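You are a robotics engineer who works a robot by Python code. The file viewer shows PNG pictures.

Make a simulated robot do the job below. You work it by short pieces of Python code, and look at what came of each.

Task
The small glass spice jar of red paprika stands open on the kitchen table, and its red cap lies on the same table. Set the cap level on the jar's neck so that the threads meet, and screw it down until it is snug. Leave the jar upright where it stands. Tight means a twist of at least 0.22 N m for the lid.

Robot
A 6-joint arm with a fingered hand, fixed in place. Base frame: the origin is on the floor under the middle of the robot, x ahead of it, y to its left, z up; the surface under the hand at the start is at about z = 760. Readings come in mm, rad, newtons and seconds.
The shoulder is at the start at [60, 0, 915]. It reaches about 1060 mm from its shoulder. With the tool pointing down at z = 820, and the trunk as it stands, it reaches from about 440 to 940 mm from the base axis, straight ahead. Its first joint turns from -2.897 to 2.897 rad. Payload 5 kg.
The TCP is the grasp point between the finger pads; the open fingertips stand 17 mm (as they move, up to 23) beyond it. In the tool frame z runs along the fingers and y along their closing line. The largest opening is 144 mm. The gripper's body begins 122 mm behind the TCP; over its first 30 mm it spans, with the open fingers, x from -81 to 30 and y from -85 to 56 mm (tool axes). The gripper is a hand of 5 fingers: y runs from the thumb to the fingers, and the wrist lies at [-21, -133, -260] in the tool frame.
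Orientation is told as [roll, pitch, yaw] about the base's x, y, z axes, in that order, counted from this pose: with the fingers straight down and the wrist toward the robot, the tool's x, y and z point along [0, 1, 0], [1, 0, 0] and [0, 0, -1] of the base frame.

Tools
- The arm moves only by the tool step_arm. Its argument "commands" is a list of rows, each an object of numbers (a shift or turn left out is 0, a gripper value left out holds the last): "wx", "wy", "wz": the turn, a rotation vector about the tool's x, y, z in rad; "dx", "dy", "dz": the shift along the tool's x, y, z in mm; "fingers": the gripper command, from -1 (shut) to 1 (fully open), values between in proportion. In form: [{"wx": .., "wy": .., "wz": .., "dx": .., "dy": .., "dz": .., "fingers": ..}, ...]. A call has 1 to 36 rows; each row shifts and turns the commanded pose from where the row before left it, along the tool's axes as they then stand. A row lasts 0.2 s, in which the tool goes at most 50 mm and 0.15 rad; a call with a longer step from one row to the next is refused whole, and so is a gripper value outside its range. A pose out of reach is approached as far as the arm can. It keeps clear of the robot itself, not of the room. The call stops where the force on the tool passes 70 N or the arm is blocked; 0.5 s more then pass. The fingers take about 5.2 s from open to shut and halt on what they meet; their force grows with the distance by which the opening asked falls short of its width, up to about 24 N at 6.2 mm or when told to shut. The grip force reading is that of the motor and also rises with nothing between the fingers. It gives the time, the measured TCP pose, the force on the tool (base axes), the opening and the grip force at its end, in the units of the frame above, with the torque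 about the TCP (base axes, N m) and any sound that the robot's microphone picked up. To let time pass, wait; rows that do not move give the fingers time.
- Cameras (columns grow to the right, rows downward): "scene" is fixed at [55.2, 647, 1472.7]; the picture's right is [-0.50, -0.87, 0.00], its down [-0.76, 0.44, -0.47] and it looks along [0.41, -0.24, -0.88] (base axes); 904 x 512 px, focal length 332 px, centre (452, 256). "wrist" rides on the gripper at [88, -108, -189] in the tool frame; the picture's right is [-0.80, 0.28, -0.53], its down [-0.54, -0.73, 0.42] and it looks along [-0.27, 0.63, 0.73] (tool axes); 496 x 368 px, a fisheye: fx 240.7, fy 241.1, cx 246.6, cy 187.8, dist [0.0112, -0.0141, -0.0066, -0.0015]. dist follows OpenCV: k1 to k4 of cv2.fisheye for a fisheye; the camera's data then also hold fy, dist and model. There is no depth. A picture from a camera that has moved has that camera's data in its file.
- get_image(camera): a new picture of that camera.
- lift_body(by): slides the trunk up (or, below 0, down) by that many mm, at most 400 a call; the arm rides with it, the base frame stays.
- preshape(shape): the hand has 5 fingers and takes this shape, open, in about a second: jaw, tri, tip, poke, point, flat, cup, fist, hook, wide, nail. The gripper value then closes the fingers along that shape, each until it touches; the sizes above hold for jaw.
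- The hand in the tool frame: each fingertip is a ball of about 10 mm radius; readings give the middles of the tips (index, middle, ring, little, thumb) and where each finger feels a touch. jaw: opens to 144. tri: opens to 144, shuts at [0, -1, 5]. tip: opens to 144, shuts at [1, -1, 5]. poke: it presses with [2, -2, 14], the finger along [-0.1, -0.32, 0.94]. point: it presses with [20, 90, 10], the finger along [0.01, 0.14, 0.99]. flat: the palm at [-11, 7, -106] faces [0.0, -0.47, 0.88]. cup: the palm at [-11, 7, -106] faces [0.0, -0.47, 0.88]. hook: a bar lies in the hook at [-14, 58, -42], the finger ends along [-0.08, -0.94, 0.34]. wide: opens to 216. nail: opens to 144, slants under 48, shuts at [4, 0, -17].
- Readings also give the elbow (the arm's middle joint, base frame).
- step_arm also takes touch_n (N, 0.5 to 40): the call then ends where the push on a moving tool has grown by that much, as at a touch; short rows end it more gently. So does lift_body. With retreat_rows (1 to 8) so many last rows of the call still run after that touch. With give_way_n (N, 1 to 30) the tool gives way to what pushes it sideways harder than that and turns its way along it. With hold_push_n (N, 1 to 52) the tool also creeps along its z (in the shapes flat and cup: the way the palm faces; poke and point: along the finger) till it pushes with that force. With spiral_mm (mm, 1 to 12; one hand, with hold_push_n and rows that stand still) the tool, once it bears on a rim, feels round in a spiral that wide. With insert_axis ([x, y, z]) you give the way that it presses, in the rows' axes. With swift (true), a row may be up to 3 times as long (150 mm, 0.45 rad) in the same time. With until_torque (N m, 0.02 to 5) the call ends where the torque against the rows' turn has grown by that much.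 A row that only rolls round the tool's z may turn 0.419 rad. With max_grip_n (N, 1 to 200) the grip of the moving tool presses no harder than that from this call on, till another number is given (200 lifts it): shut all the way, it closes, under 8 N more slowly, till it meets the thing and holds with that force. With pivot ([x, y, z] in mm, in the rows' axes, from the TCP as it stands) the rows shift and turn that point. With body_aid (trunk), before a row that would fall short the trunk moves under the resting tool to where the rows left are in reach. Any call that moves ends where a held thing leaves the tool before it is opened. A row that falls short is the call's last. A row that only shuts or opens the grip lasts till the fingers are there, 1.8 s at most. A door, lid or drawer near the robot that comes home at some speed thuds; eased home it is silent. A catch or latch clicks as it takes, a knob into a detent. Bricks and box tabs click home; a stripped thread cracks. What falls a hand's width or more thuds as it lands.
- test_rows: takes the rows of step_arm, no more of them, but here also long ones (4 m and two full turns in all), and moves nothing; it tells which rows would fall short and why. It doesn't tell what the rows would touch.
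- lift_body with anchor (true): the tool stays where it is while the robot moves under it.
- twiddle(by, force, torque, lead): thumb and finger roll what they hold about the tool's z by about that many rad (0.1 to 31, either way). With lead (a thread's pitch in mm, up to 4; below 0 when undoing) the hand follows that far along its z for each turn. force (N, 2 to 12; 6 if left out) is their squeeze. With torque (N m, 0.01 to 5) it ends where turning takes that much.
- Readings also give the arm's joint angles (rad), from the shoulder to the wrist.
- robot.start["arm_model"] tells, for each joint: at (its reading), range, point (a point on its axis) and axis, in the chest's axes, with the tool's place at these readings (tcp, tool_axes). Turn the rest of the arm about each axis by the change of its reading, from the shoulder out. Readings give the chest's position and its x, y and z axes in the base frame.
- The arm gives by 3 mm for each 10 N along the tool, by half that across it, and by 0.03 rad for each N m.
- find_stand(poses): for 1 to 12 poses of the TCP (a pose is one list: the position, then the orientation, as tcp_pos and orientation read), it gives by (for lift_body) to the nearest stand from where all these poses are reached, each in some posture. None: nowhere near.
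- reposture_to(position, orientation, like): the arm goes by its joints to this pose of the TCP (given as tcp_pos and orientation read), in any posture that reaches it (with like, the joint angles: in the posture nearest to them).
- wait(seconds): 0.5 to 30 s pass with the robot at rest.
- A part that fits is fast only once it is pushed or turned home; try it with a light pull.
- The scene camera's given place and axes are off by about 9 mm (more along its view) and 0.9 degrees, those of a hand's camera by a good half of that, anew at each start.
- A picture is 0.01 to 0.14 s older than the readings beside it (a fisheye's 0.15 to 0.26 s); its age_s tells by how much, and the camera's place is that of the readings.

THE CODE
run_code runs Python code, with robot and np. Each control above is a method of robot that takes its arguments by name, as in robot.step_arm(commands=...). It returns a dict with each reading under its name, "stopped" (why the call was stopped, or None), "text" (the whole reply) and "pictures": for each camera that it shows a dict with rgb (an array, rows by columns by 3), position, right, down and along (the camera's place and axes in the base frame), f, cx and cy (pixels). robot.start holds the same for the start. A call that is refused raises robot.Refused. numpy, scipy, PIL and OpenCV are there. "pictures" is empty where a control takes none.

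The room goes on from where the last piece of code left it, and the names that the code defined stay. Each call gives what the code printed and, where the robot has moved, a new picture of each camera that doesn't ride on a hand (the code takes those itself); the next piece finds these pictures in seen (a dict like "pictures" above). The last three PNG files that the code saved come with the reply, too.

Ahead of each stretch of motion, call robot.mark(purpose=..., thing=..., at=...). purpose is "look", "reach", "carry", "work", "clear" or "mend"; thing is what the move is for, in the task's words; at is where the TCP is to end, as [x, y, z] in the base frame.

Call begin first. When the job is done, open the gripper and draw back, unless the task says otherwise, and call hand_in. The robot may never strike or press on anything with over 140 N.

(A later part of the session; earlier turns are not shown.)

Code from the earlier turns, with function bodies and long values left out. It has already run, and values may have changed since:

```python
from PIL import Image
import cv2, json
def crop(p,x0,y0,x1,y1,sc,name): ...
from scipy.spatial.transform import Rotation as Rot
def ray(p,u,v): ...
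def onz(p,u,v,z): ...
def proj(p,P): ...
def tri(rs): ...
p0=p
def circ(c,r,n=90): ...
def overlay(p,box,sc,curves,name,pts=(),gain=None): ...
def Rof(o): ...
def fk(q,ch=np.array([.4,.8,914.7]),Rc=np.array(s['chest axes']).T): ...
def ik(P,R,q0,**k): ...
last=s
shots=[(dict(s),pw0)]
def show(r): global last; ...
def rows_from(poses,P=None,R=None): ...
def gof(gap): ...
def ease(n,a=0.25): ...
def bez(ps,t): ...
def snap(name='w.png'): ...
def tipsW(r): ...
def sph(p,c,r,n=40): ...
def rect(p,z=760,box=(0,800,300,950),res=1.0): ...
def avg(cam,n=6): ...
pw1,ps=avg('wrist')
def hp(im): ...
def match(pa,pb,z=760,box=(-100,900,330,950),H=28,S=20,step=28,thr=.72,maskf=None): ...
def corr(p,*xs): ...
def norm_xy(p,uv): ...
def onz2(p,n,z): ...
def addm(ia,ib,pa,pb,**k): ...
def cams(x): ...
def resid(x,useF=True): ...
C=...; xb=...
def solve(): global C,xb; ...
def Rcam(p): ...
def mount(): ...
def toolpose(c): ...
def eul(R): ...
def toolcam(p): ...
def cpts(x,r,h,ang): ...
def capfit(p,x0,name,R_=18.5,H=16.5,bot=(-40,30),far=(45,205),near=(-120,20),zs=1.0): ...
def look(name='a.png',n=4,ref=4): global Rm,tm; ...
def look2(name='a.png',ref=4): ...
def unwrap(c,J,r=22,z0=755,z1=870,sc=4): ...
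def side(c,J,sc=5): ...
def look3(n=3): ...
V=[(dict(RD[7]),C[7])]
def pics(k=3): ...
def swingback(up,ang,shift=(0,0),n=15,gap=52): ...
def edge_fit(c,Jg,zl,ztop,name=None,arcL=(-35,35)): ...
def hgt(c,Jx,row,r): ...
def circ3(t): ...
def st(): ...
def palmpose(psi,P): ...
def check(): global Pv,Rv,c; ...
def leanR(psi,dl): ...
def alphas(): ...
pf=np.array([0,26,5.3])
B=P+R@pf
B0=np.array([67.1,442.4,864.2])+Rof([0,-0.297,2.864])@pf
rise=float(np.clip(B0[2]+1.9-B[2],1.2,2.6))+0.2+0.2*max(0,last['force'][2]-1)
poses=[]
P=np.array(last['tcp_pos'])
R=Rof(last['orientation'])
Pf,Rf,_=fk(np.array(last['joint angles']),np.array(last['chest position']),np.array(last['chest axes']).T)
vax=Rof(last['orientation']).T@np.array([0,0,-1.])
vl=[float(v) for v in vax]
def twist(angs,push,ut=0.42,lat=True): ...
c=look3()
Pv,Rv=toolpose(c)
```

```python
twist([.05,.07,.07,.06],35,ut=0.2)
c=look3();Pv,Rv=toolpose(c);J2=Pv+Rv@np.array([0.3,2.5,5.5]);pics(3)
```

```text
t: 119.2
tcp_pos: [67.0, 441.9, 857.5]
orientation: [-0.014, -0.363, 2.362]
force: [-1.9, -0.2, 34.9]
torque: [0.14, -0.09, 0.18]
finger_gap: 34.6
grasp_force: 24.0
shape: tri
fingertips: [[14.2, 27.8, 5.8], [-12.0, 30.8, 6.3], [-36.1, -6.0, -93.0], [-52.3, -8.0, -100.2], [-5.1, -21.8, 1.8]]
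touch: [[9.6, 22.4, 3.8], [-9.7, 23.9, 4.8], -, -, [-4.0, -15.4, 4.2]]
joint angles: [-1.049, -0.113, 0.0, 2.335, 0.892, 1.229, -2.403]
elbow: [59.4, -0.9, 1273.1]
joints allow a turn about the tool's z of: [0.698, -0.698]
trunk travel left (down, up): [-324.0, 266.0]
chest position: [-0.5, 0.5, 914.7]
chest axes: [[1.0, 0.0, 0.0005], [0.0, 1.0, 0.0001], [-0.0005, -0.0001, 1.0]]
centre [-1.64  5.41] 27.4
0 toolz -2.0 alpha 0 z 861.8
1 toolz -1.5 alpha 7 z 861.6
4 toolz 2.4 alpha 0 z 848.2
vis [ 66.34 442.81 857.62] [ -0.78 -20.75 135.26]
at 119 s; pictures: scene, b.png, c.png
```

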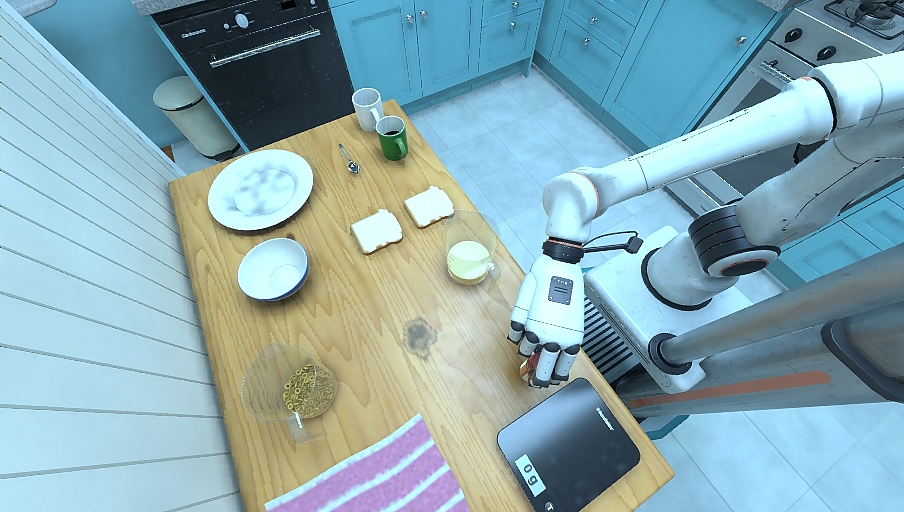

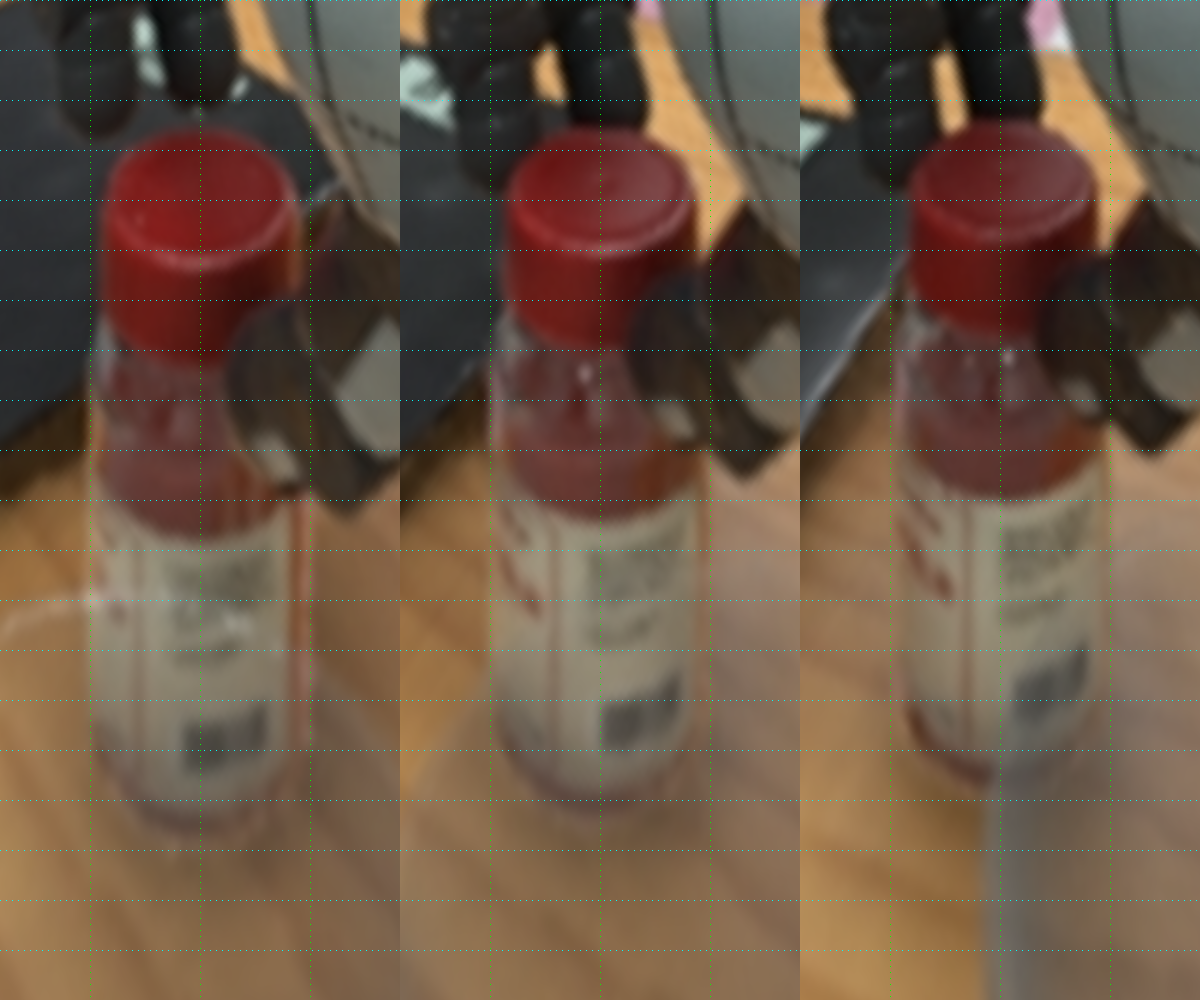

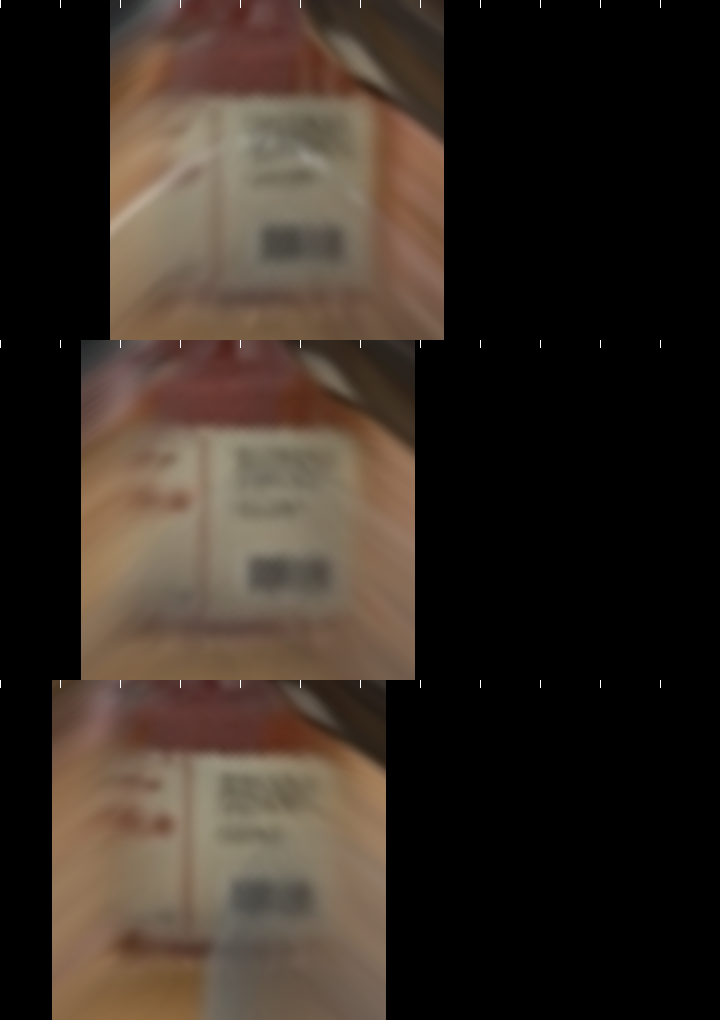

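```python
def twist(angs,push,ut=0.42,piv=(-1.0,3.5,5.0)):
    v=Rof(last['orientation']).T@np.array([0,0,-1.])
    rows=[dict(wx=float(a*v[0]),wy=float(a*v[1]),wz=float(a*v[2])) for a in angs]
    d=Rof(last['orientation']).T@(np.clip(np.array(last['force'])*0.25,-1,1)*[1,1,0]);rows[0].update(dx=float(d[0]),dy=float(d[1]),dz=float(d[2]))
    show(robot.step_arm(commands=rows,hold_push_n=push,insert_axis=[float(x) for x in v],pivot=list(piv),until_torque=ut));st();alphas()
twist([.05,.07,.07,.06],35,ut=0.2)
c=look3();Pv,Rv=toolpose(c);J2=Pv+Rv@np.array([-1,3.5,5.]);pics(3)
```

```text
t: 120.4
tcp_pos: [65.6, 443.2, 856.6]
orientation: [-0.014, -0.362, 2.116]
force: [0.1, 0.2, 34.0]
torque: [0.15, -0.14, 0.17]
finger_gap: 34.5
grasp_force: 23.4
shape: tri
fingertips: [[14.2, 27.8, 5.8], [-12.3, 30.4, 5.7], [-36.1, -6.0, -93.0], [-52.3, -8.0, -100.2], [-7.2, -21.0, 0.3]]
touch: [[9.3, 21.6, 3.4], [-8.8, 25.3, 4.8], -, -, [-5.1, -14.5, 4.1]]
joint angles: [-1.107, -0.267, 0.0, 2.477, 1.105, 0.948, -2.22]
elbow: [33.7, -51.7, 1264.3]
joints allow a turn about the tool's z of: [0.175, -1.047]
trunk travel left (down, up): [-324.0, 266.0]
chest position: [-0.4, 0.5, 914.7]
chest axes: [[1.0, -0.0001, 0.0005], [0.0001, 1.0, 0.0002], [-0.0005, -0.0002, 1.0]]
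centre [-1.36  5.53] 27.2
0 toolz -2.4 alpha -1 z 860.9
1 toolz -0.9 alpha 7 z 861.2
4 toolz 3.8 alpha 8 z 847.7
vis [ 67.13 441.61 856.91] [ -0.96 -20.66 120.98]
at 120 s; pictures: scene, b.png, c.png
```

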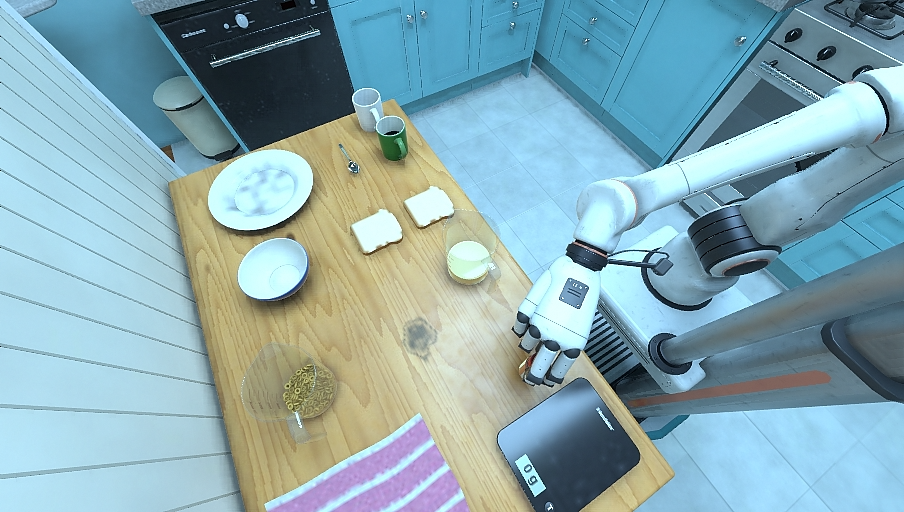

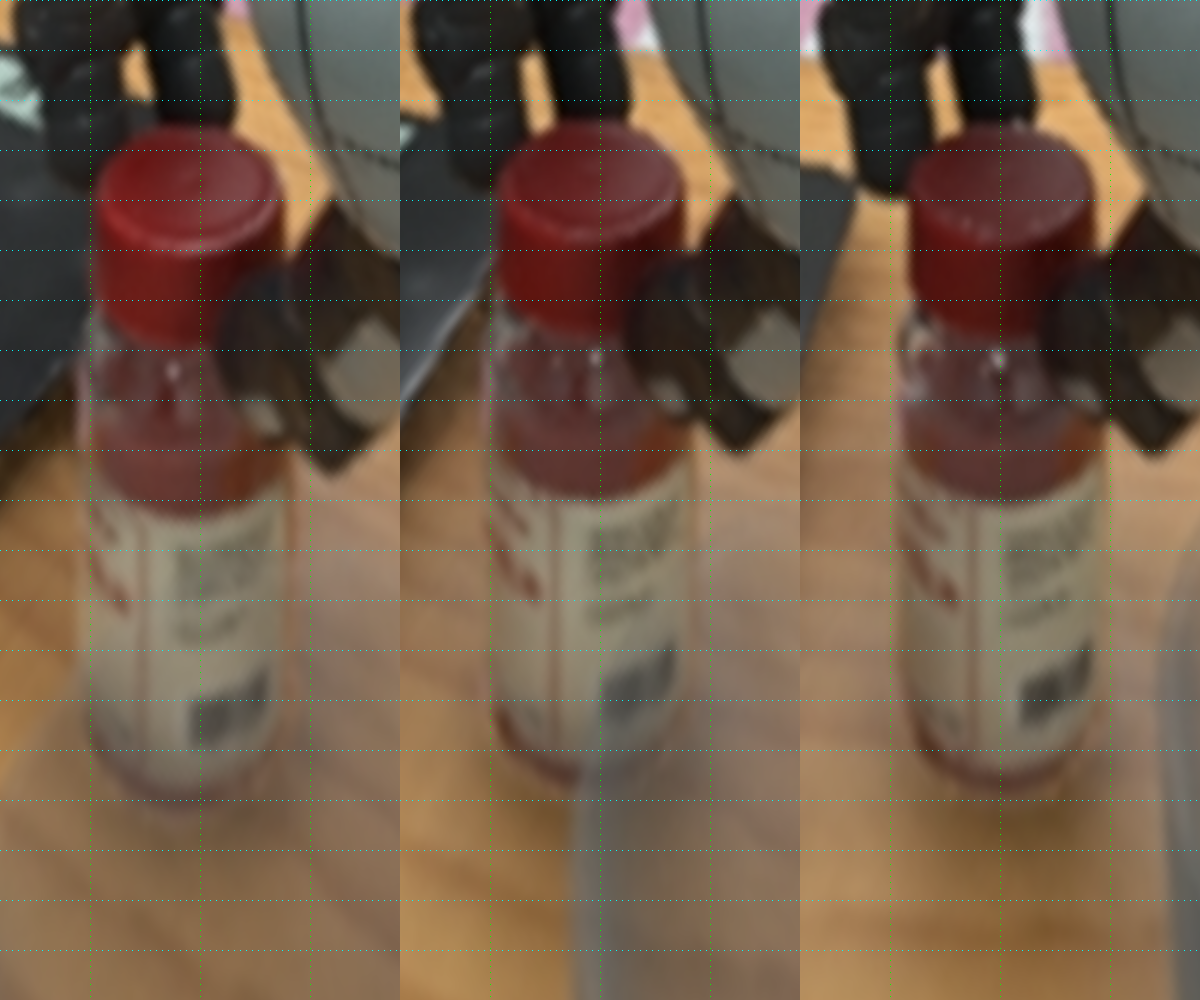

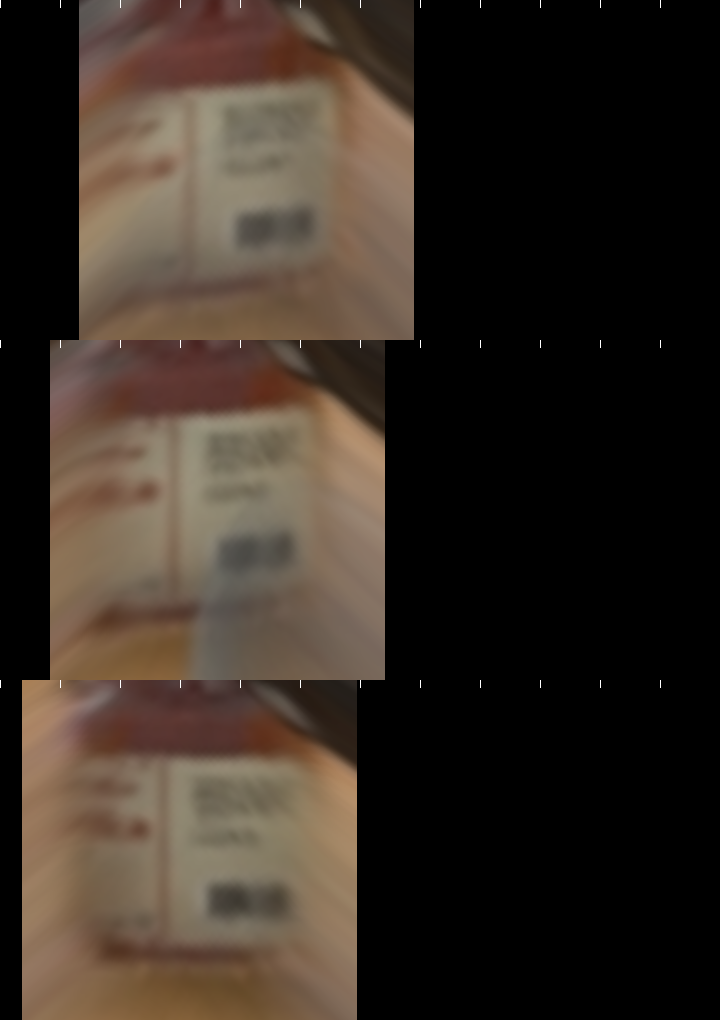

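```python
show(robot.wait(seconds=1.0));st();alphas()
c=look3();pics(2)
```

```text
t: 121.4
tcp_pos: [65.5, 443.2, 856.6]
orientation: [-0.016, -0.361, 2.117]
force: [-0.5, 0.7, 33.7]
mean force: [0.06, 0.7, 33.56]
torque: [0.15, -0.16, 0.17]
finger_gap: 34.5
grasp_force: 23.7
shape: tri
fingertips: [[14.2, 27.8, 5.8], [-12.3, 30.4, 5.7], [-36.1, -6.0, -93.0], [-52.3, -8.0, -100.2], [-7.2, -21.0, 0.3]]
touch: [[10.1, 22.2, 4.2], [-9.1, 24.8, 4.5], -, -, [-4.3, -13.7, 4.3]]
joint angles: [-1.107, -0.267, 0.0, 2.477, 1.107, 0.946, -2.222]
elbow: [34.2, -50.3, 1265.5]
trunk travel left (down, up): [-324.0, 266.0]
chest position: [-0.4, 0.6, 914.7]
chest axes: [[1.0, 0.0, 0.0005], [0.0, 1.0, 0.0001], [-0.0005, -0.0001, 1.0]]
centre [-1.36  5.53] 27.2
0 toolz -1.6 alpha 3 z 860.4
1 toolz -1.2 alpha 6 z 861.3
4 toolz 4.0 alpha 8 z 847.8
vis [ 67.09 441.62 856.99] [ -1.12 -20.68 121.07]
at 121 s; pictures: scene, b.png, c.png
```

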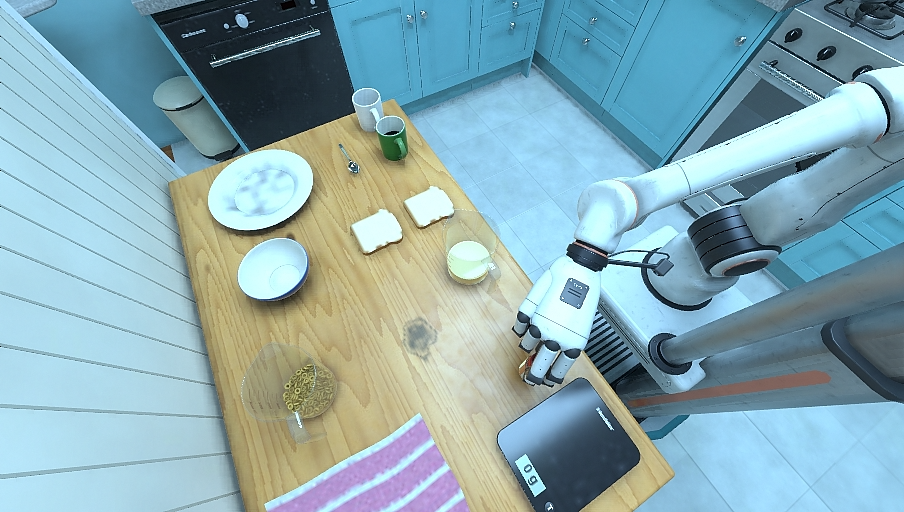

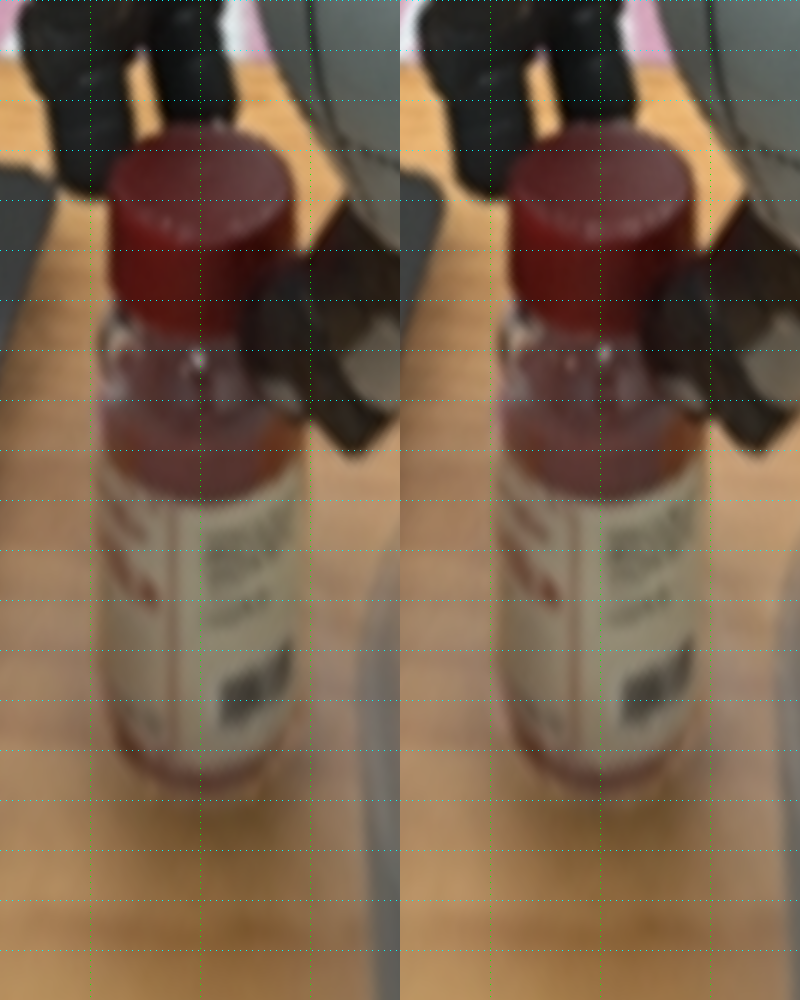

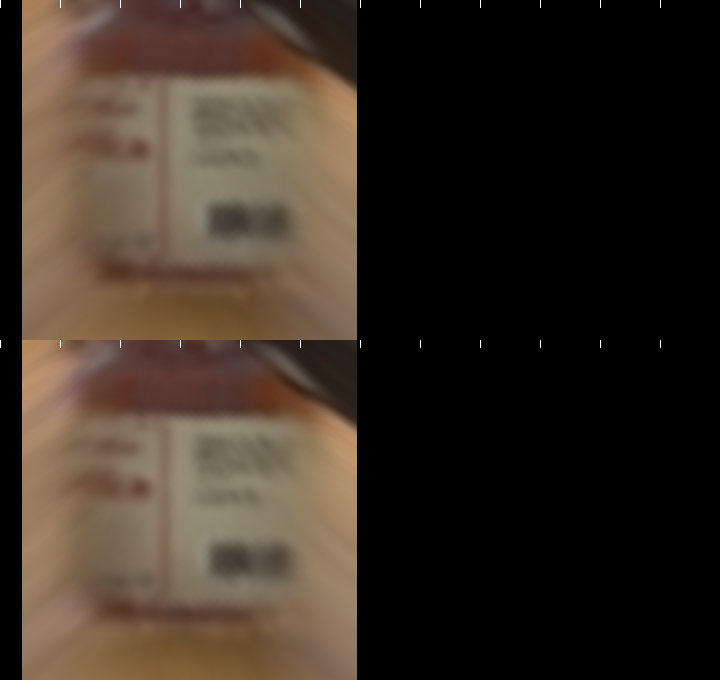

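```python
def fingerview(p,x0=13,sc=5):
    c=toolcam(p);Y,Z=np.meshgrid(np.arange(-10,130,1/sc),np.arange(-130,30,1/sc))
    G=np.stack([np.full(Y.shape,x0),Y,Z],-1);uv=proj(c,G.reshape(-1,3)).reshape(*Y.shape,2).astype(np.float32)
    im=cv2.remap((255*(p['rgb']/255.)**0.55).astype(np.uint8),uv[...,0],uv[...,1],cv2.INTER_CUBIC)
    im[::10*sc,::8]=(0,255,255);im[::8,::10*sc]=(0,255,255);return im
Image.fromarray(np.hstack([fingerview(shots[1][1]),fingerview(pw1)])).save('a.png')
print([(i,v[0]['t'],v[0]['force'][2]) for i,v in enumerate(V)])
Image.fromarray(np.hstack([fingerview(V[6][1]),fingerview(V[5][1])])).save('b.png')
q,_=avg('scene',3);crop(q,420,190,620,410,5,'c.png')
```

```text
[(0, 21.5, 0.4), (1, 24.1, 11.3), (2, 29.3, 19.7), (3, 34.6, -0.2), (4, 36.4, -0.3), (5, 44.4, 28.2), (6, 48.1, 2.7), (7, 52.0, 38.5), (8, 54.3, 1.3), (9, 58.2, 0.5), (10, 60.3, 0.7), (11, 61.4, 31.4), (12, 63.3, 30.8), (13, 67.6, 0.2), (14, 69.1, 1.2), (15, 73.3, 18.9), (16, 76.9, -1.0), (17, 82.4, 36.4), (18, 86.0, -0.2), (19, 92.1, 8.3), (20, 94.1, -0.5), (21, 103.9, 7.2), (22, 107.1, -0.1), (23, 112.6, -1.2), (24, 117.5, 33.0), (25, 119.2, 34.9), (26, 120.4, 34.0), (27, 121.4, 33.7)]
at 121 s; pictures: a.png, b.png, c.png
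```

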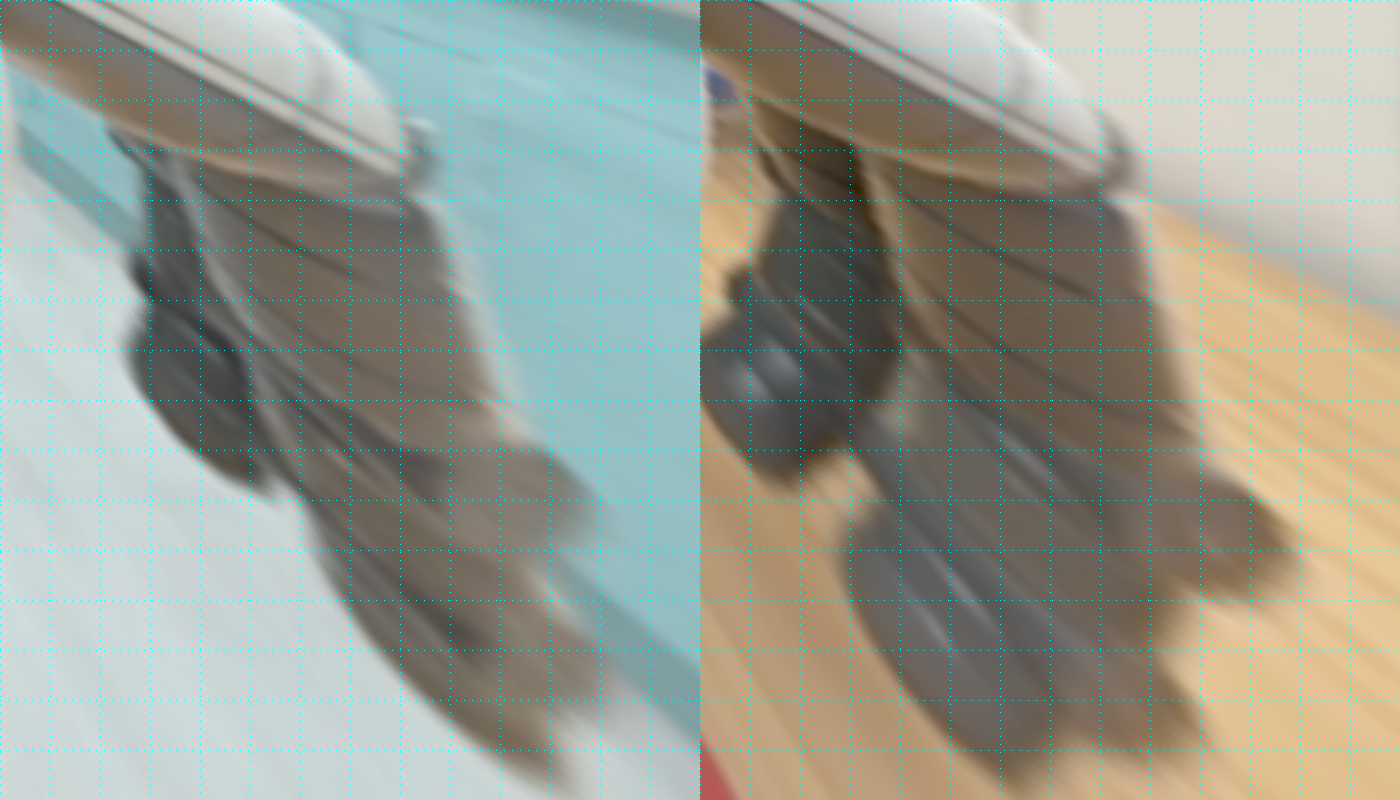

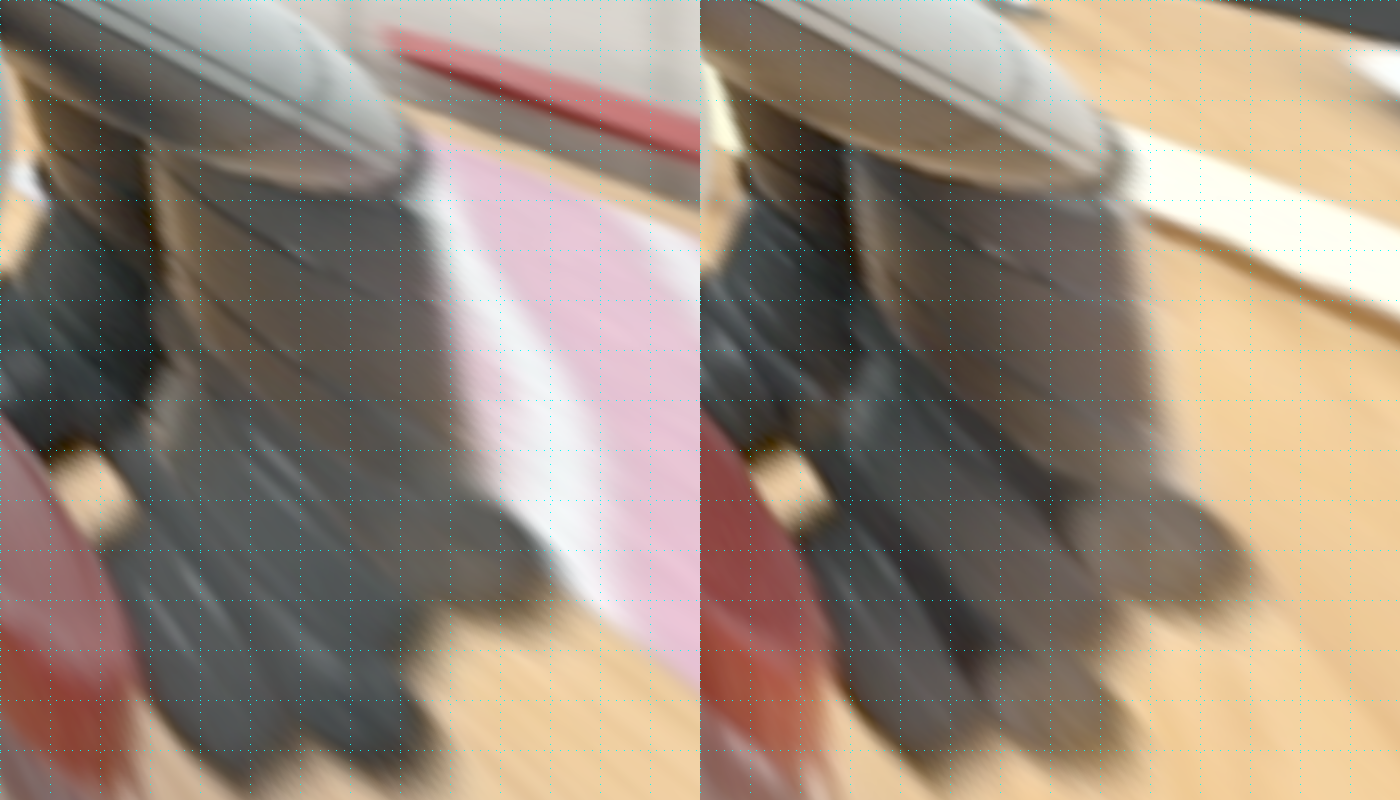

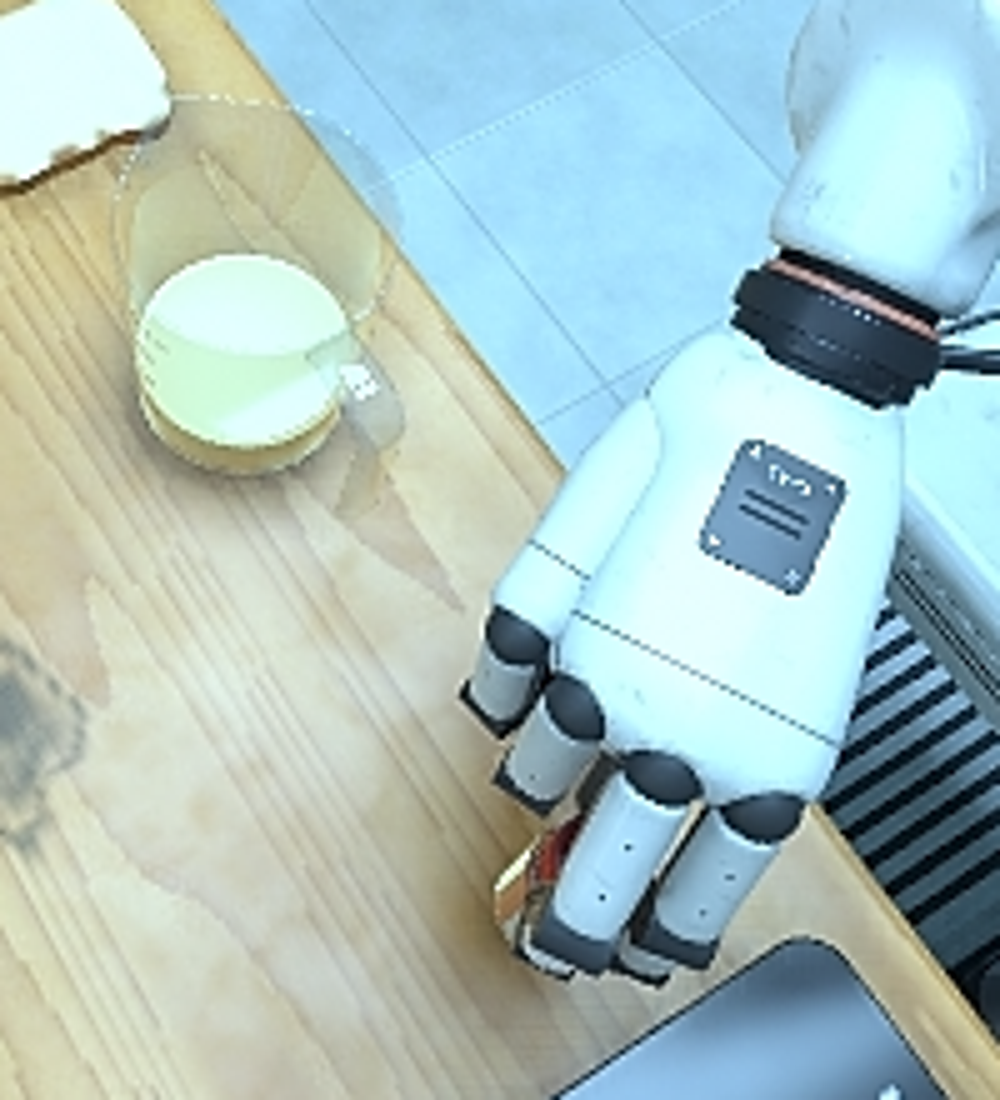

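```python
cs=corr(p0,xb[:6])
print('handle',[onz(cs,497,275,z) for z in (840,870)],'glass rim',[onz(cs,550.5,312.2,z) for z in (845,855)],'base',onz(cs,540,325,762))
robot.mark(purpose='mend',thing='red cap',at=[140,408,880])
v=Rof(last['orientation']).T@np.array([0,0,-1.])
rows=[dict(wx=float(a*v[0]),wy=float(a*v[1]),wz=float(a*v[2])) for a in (-.04,-.06,-.06,-.07,-.09,-.1,-.08,-.03)]
show(robot.step_arm(commands=rows,hold_push_n=1.0,insert_axis=[float(x) for x in v],pivot=[0,2.5,5]));st()
P=np.array(last['tcp_pos']);R=Rof(last['orientation']);ce,_=circ3([last['fingertips'][i] for i in (0,1,4)])
Jn=P+R@np.array([ce[0],ce[1],4.5]);print('jar',Jn)
show(robot.step_arm(commands=[dict(fingers=gof(42))]))
c=look3();J2=Jn;pics(1)
```

```text
handle [array([253.39, 412.38, 840.  ]), array([243.87, 423.06, 870.  ])] glass rim [array([131.26, 367.53, 845.  ]), array([129.98, 371.82, 855.  ])] base [130.23 370.   762.  ]
t: 123.5
tcp_pos: [67.9, 442.3, 861.4]
orientation: [0.0, -0.347, 2.636]
force: [-1.0, -0.9, 2.2]
torque: [0.02, -0.02, -0.02]
finger_gap: 31.6
grasp_force: 24.1
shape: tri
fingertips: [[12.7, 26.0, 5.4], [-13.2, 27.7, 5.4], [-36.1, -6.0, -93.0], [-52.3, -8.0, -100.2], [-4.0, -25.3, 3.3]]
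touch: [[10.1, 20.1, 4.0], [-10.4, 19.7, 5.1], -, -, [-2.7, -16.5, 5.2]]
joint angles: [-1.051, 0.038, 0.0, 2.15, 0.642, 1.496, -2.55]
elbow: [85.9, 46.4, 1269.0]
joints allow a turn about the tool's z of: [1.047, -0.524]
trunk travel left (down, up): [-324.0, 266.0]
chest position: [0.6, 1.1, 914.6]
chest axes: [[1.0, 0.0, 0.0001], [0.0, 1.0, -0.0013], [-0.0001, 0.0013, 1.0]]
centre [-1.86  2.37] 27.8
jar [ 65.51 445.75 857.97]
t: 124.7
tcp_pos: [66.2, 443.1, 861.4]
orientation: [0.003, -0.347, 2.633]
force: [-1.1, 0.6, -0.2]
mean force: [-0.09, -0.05, 1.41]
torque: [-0.01, -0.01, 0.0]
finger_gap: 42.6
grasp_force: 0.1
shape: tri
fingertips: [[13.3, 32.0, 6.3], [-13.8, 32.2, 5.2], [-34.9, -5.8, -92.6], [-53.6, -8.0, -100.7], [-4.2, -30.6, 3.1]]
joint angles: [-1.049, 0.04, 0.0, 2.15, 0.642, 1.496, -2.55]
elbow: [87.9, 48.4, 1266.8]
joints allow a turn about the tool's z of: [1.047, -0.524]
trunk travel left (down, up): [-324.0, 266.0]
chest position: [0.6, 1.2, 914.6]
chest axes: [[1.0, 0.0, 0.0001], [0.0, 1.0, -0.0014], [-0.0001, 0.0014, 1.0]]
vis [ 67.04 441.03 860.82] [  0.12 -20.   150.73]
at 125 s; pictures: scene, b.png, c.png
```

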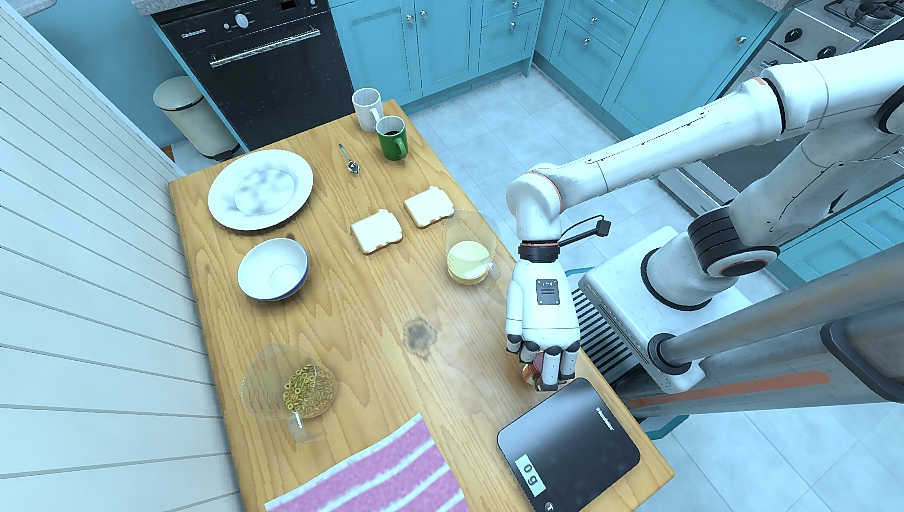

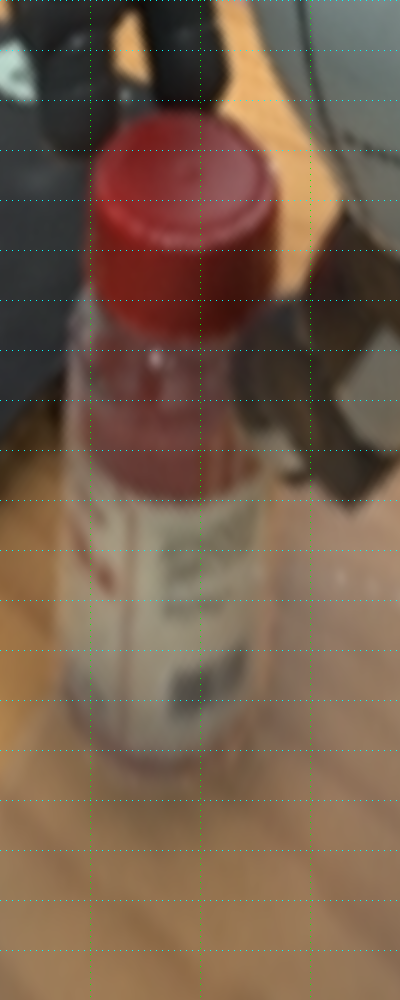

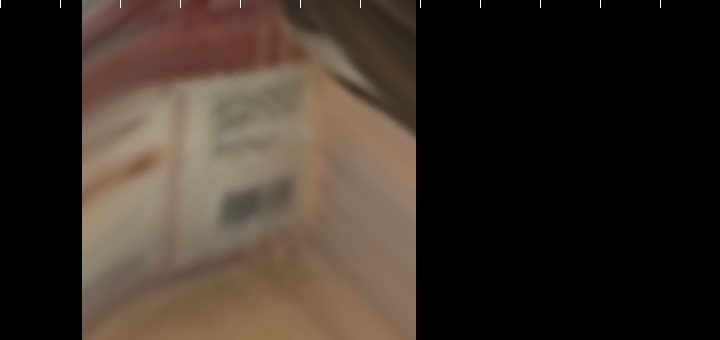

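```python
c=look3();pics(2)
pt=np.array([-0.6,81.4,5.5])   # between the two open tips
def pressR(psi,dl=np.radians(8),ro=-0.02): return leanR(psi,dl)@Rot.from_rotvec([0,ro,0]).as_matrix()
print([(pressR(2.6)@np.array(t))[2] for t in ([11.8,81.1,5.0],[-13,81.6,6.1])])
Jg=np.array([60.5,442.5,863.5])
P=np.array(last['tcp_pos']);psi0=last['orientation'][2];psi1=np.radians(152)
Rg=pressR(psi1);G=Jg+[0,0,10+14]-Rg@pt;print(G)
poses=[];n=20
for i,t in enumerate(ease(n,.15)):
    gap=min(144,46+(144-46)*max(0,i-1)/17)
    Pn=bez([P,P+[0,0,75],G+[-15,8,40],G],t);Rn=pressR(psi0+(psi1-psi0)*t,np.radians(20-12*min(1,t*1.6)),-0.02*t);poses.append((Pn,Rn,gof(gap)))
    th=Pn+Rn@np.array([0,-gap/2-11,4]);fi=Pn+Rn@np.array([0,gap/2+10,5.5])
    print(Pn,round(gap),'thumb',th.round(),'glass',round(np.hypot(max(0,np.hypot(*(th[:2]-[130.5,370]))-39),max(0,th[2]-852))-12),'cap',round(np.hypot(max(0,np.hypot(*(th[:2]-Jg[:2]))-19),max(0,th[2]-864))-10),'fing',fi.round())
print(robot.test_rows(commands=rows_from(poses+[(Jg+[0,0,5]-pressR(psi1-a)@pt,pressR(psi1-a),None) for a in (0,.25,.5,.75)]))['text'])
```

```text
vis [ 67.04 441.03 860.82] [  0.12 -20.   150.73]
[np.float64(6.102900694896704), np.float64(5.574550439360834)]
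[132.01 403.67 881.6 ]
[ 66.21 443.09 863.58] 46 thumb [ 93. 428. 848.] glass 18 cap 6 fing [ 37. 459. 870.]
[ 66.43 442.96 869.81] 46 thumb [ 93. 428. 855.] glass 18 cap 7 fing [ 38. 459. 875.]
[ 67.33 442.4  879.2 ] 52 thumb [ 97. 426. 864.] glass 17 cap 11 fing [ 36. 460. 885.]
[ 69.22 441.24 888.87] 58 thumb [101. 423. 873.] glass 18 cap 18 fing [ 35. 460. 895.]
[ 71.91 439.58 896.87] 63 thumb [107. 420. 881.] glass 22 cap 27 fing [ 36. 460. 903.]
[ 75.27 437.51 903.28] 69 thumb [113. 417. 888.] glass 25 cap 36 fing [ 36. 459. 909.]
[ 79.22 435.09 908.18] 75 thumb [120. 413. 893.] glass 29 cap 45 fing [ 38. 458. 914.]
[ 83.64 432.38 911.66] 81 thumb [127. 409. 897.] glass 33 cap 54 fing [ 40. 457. 917.]
[ 88.43 429.46 913.78] 86 thumb [134. 404. 899.] glass 35 cap 63 fing [ 42. 455. 919.]
[ 93.48 426.39 914.63] 92 thumb [142. 400. 900.] glass 36 cap 72 fing [ 44. 453. 919.]
[ 98.69 423.23 914.28] 98 thumb [150. 395. 901.] glass 37 cap 80 fing [ 47. 451. 918.]
[103.94 420.06 912.82] 104 thumb [158. 391. 900.] glass 36 cap 88 fing [ 49. 450. 916.]
[109.14 416.94 910.33] 109 thumb [166. 386. 897.] glass 33 cap 96 fing [ 52. 448. 914.]
[114.18 413.93 906.87] 115 thumb [174. 382. 893.] glass 30 cap 103 fing [ 55. 446. 911.]
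[118.95 411.11 902.54] 121 thumb [181. 378. 889.] glass 27 cap 110 fing [ 57. 445. 907.]
[123.35 408.55 897.41] 127 thumb [188. 374. 883.] glass 24 cap 117 fing [ 59. 443. 902.]
[127.27 406.3  891.56] 132 thumb [194. 371. 877.] glass 23 cap 123 fing [ 60. 442. 897.]
[130.09 404.72 886.19] 138 thumb [200. 368. 871.] glass 24 cap 129 fing [ 60. 442. 892.]
[131.56 403.91 882.77] 144 thumb [204. 366. 867.] glass 26 cap 134 fing [ 59. 443. 889.]
[132.01 403.67 881.6 ] 144 thumb [204. 365. 866.] glass 26 cap 134 fing [ 60. 442. 888.]
every row is in reach
fingertips at the last pose, as now bent (base frame): [[64.0, 391.0, 860.0], [89.0, 399.0, 860.0], [124.0, 357.0, 953.0], [143.0, 360.0, 960.0], [100.0, 338.0, 854.0]]
at 125 s; pictures: scene, b.png, c.png
```

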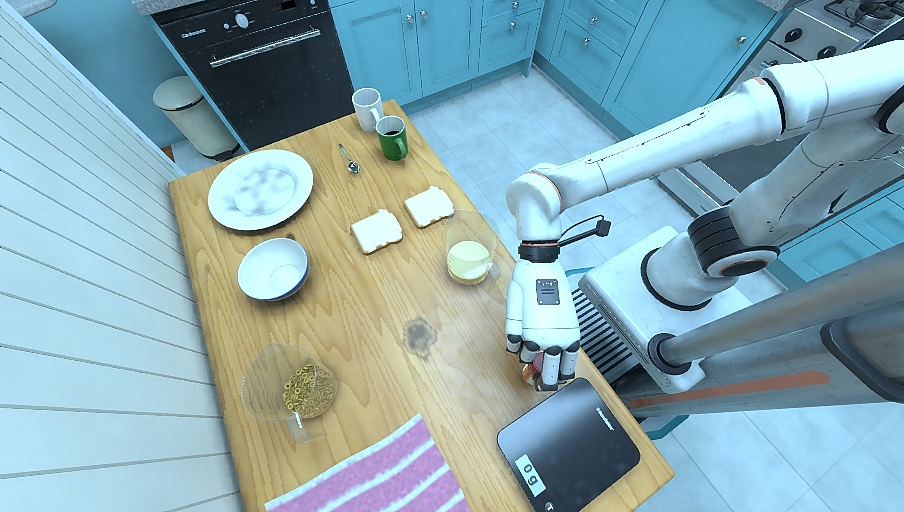

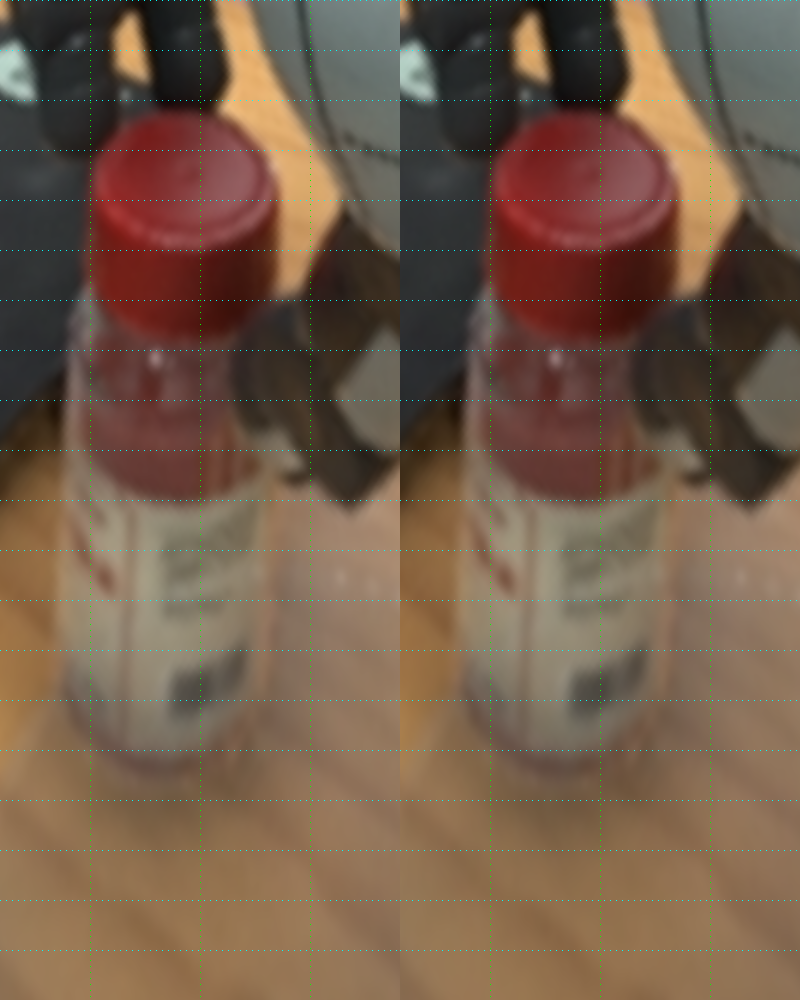

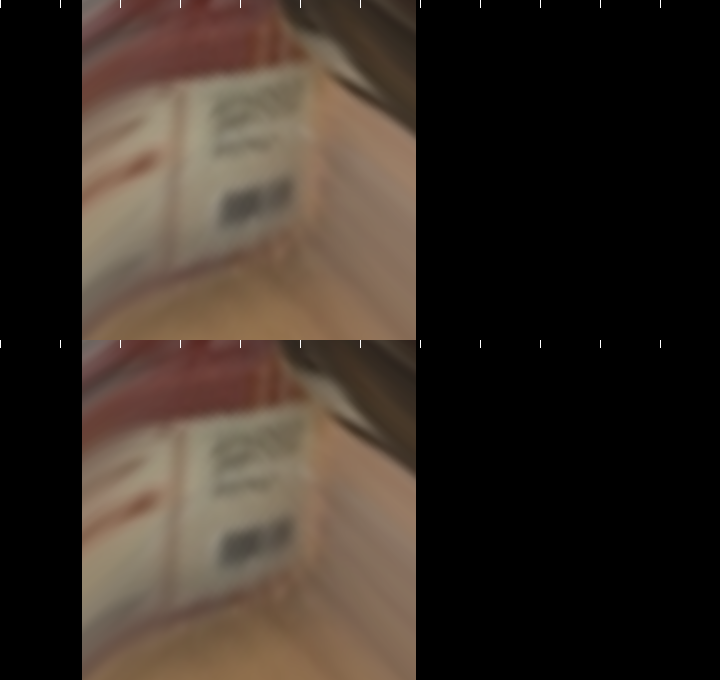

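```python
show(robot.step_arm(commands=rows_from(poses)))
i=look();c=C[i];V.append((dict(last),c));Pv,Rv=toolpose(c);print(Pv,np.degrees(eul(Rv)))
q,_=avg('scene',4);cs1=corr(q,xb[:6])
tv=np.array(last['fingertips'])@Rv.T+Pv;print(tv)
J2=Jg;pics(1)
cur=[circ(Jg,18.5),circ(Jg-[0,0,17],18.5),circ([Jg[0],Jg[1],760],22),circ([Jg[0],Jg[1],816.9],22)]
overlay(c,(180,140,300,260),8,cur+[sph(c,tv[k],8.5) for k in (0,1)],'a.png')
overlay(cs1,(500,335,565,395),14,cur,'c.png')
```

```text
t: 128.9
tcp_pos: [131.8, 403.0, 881.2]
orientation: [-0.021, -0.144, 2.655]
force: [-0.3, 0.2, 0.6]
torque: [-0.02, 0.01, 0.02]
finger_gap: 139.0
grasp_force: 0.0
shape: tri
fingertips: [[11.7, 81.3, 5.1], [-12.1, 81.8, 6.3], [-34.7, -10.4, -78.5], [-51.3, -11.7, -88.0], [0.1, -81.8, 3.0]]
joint angles: [-0.972, -0.047, 0.0, 2.086, 0.368, 1.553, -2.459]
elbow: [70.5, 17.5, 1270.0]
joints allow a turn about the tool's z of: [1.222, -0.524]
trunk travel left (down, up): [-324.0, 266.0]
chest position: [0.7, 1.1, 914.6]
chest axes: [[1.0, 0.0, 0.0], [0.0, 1.0, -0.0013], [0.0, 0.0013, 1.0]]
34 3
[ 7.58 -2.57 -8.07 -5.3   1.48  1.54  1.48  3.72 -4.01  1.29  3.59 -7.98 -0.05]
[[-0.66 -0.31  0.14  0.44  0.13 -0.46]
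 [-0.63  1.48  0.66 -1.25 -1.18 -0.54]
 [ 0.16 -0.46 -1.71  1.69 -0.06  0.98]
 [-0.11 -0.44  0.6   0.21 -1.19 -0.46]
 [ 0.6  -0.49  1.12  0.84  1.84 -0.38]
 [ 0.8  -0.51  0.14  0.96 -0.66  0.16]
 [-0.03  0.25  0.23  0.45 -0.51 -0.3 ]
 [-0.1   0.22  0.19  0.41 -0.34 -0.21]
 [-1.08 -0.09 -1.16 -2.68  1.54  3.63]
 [ 1.11  0.51 -0.26 -1.    0.62 -2.87]]
0.5631464701973564
[132.29 402.6  882.1 ] [ -1.45  -8.16 152.1 ]
[[ 55.08 430.39 888.3 ]
 [ 65.71 451.72 887.78]
 [166.65 421.42 959.17]
 [176.68 434.61 968.8 ]
 [203.47 364.9  867.51]]
at 129 s; pictures: scene, b.png, a.png, c.png
```

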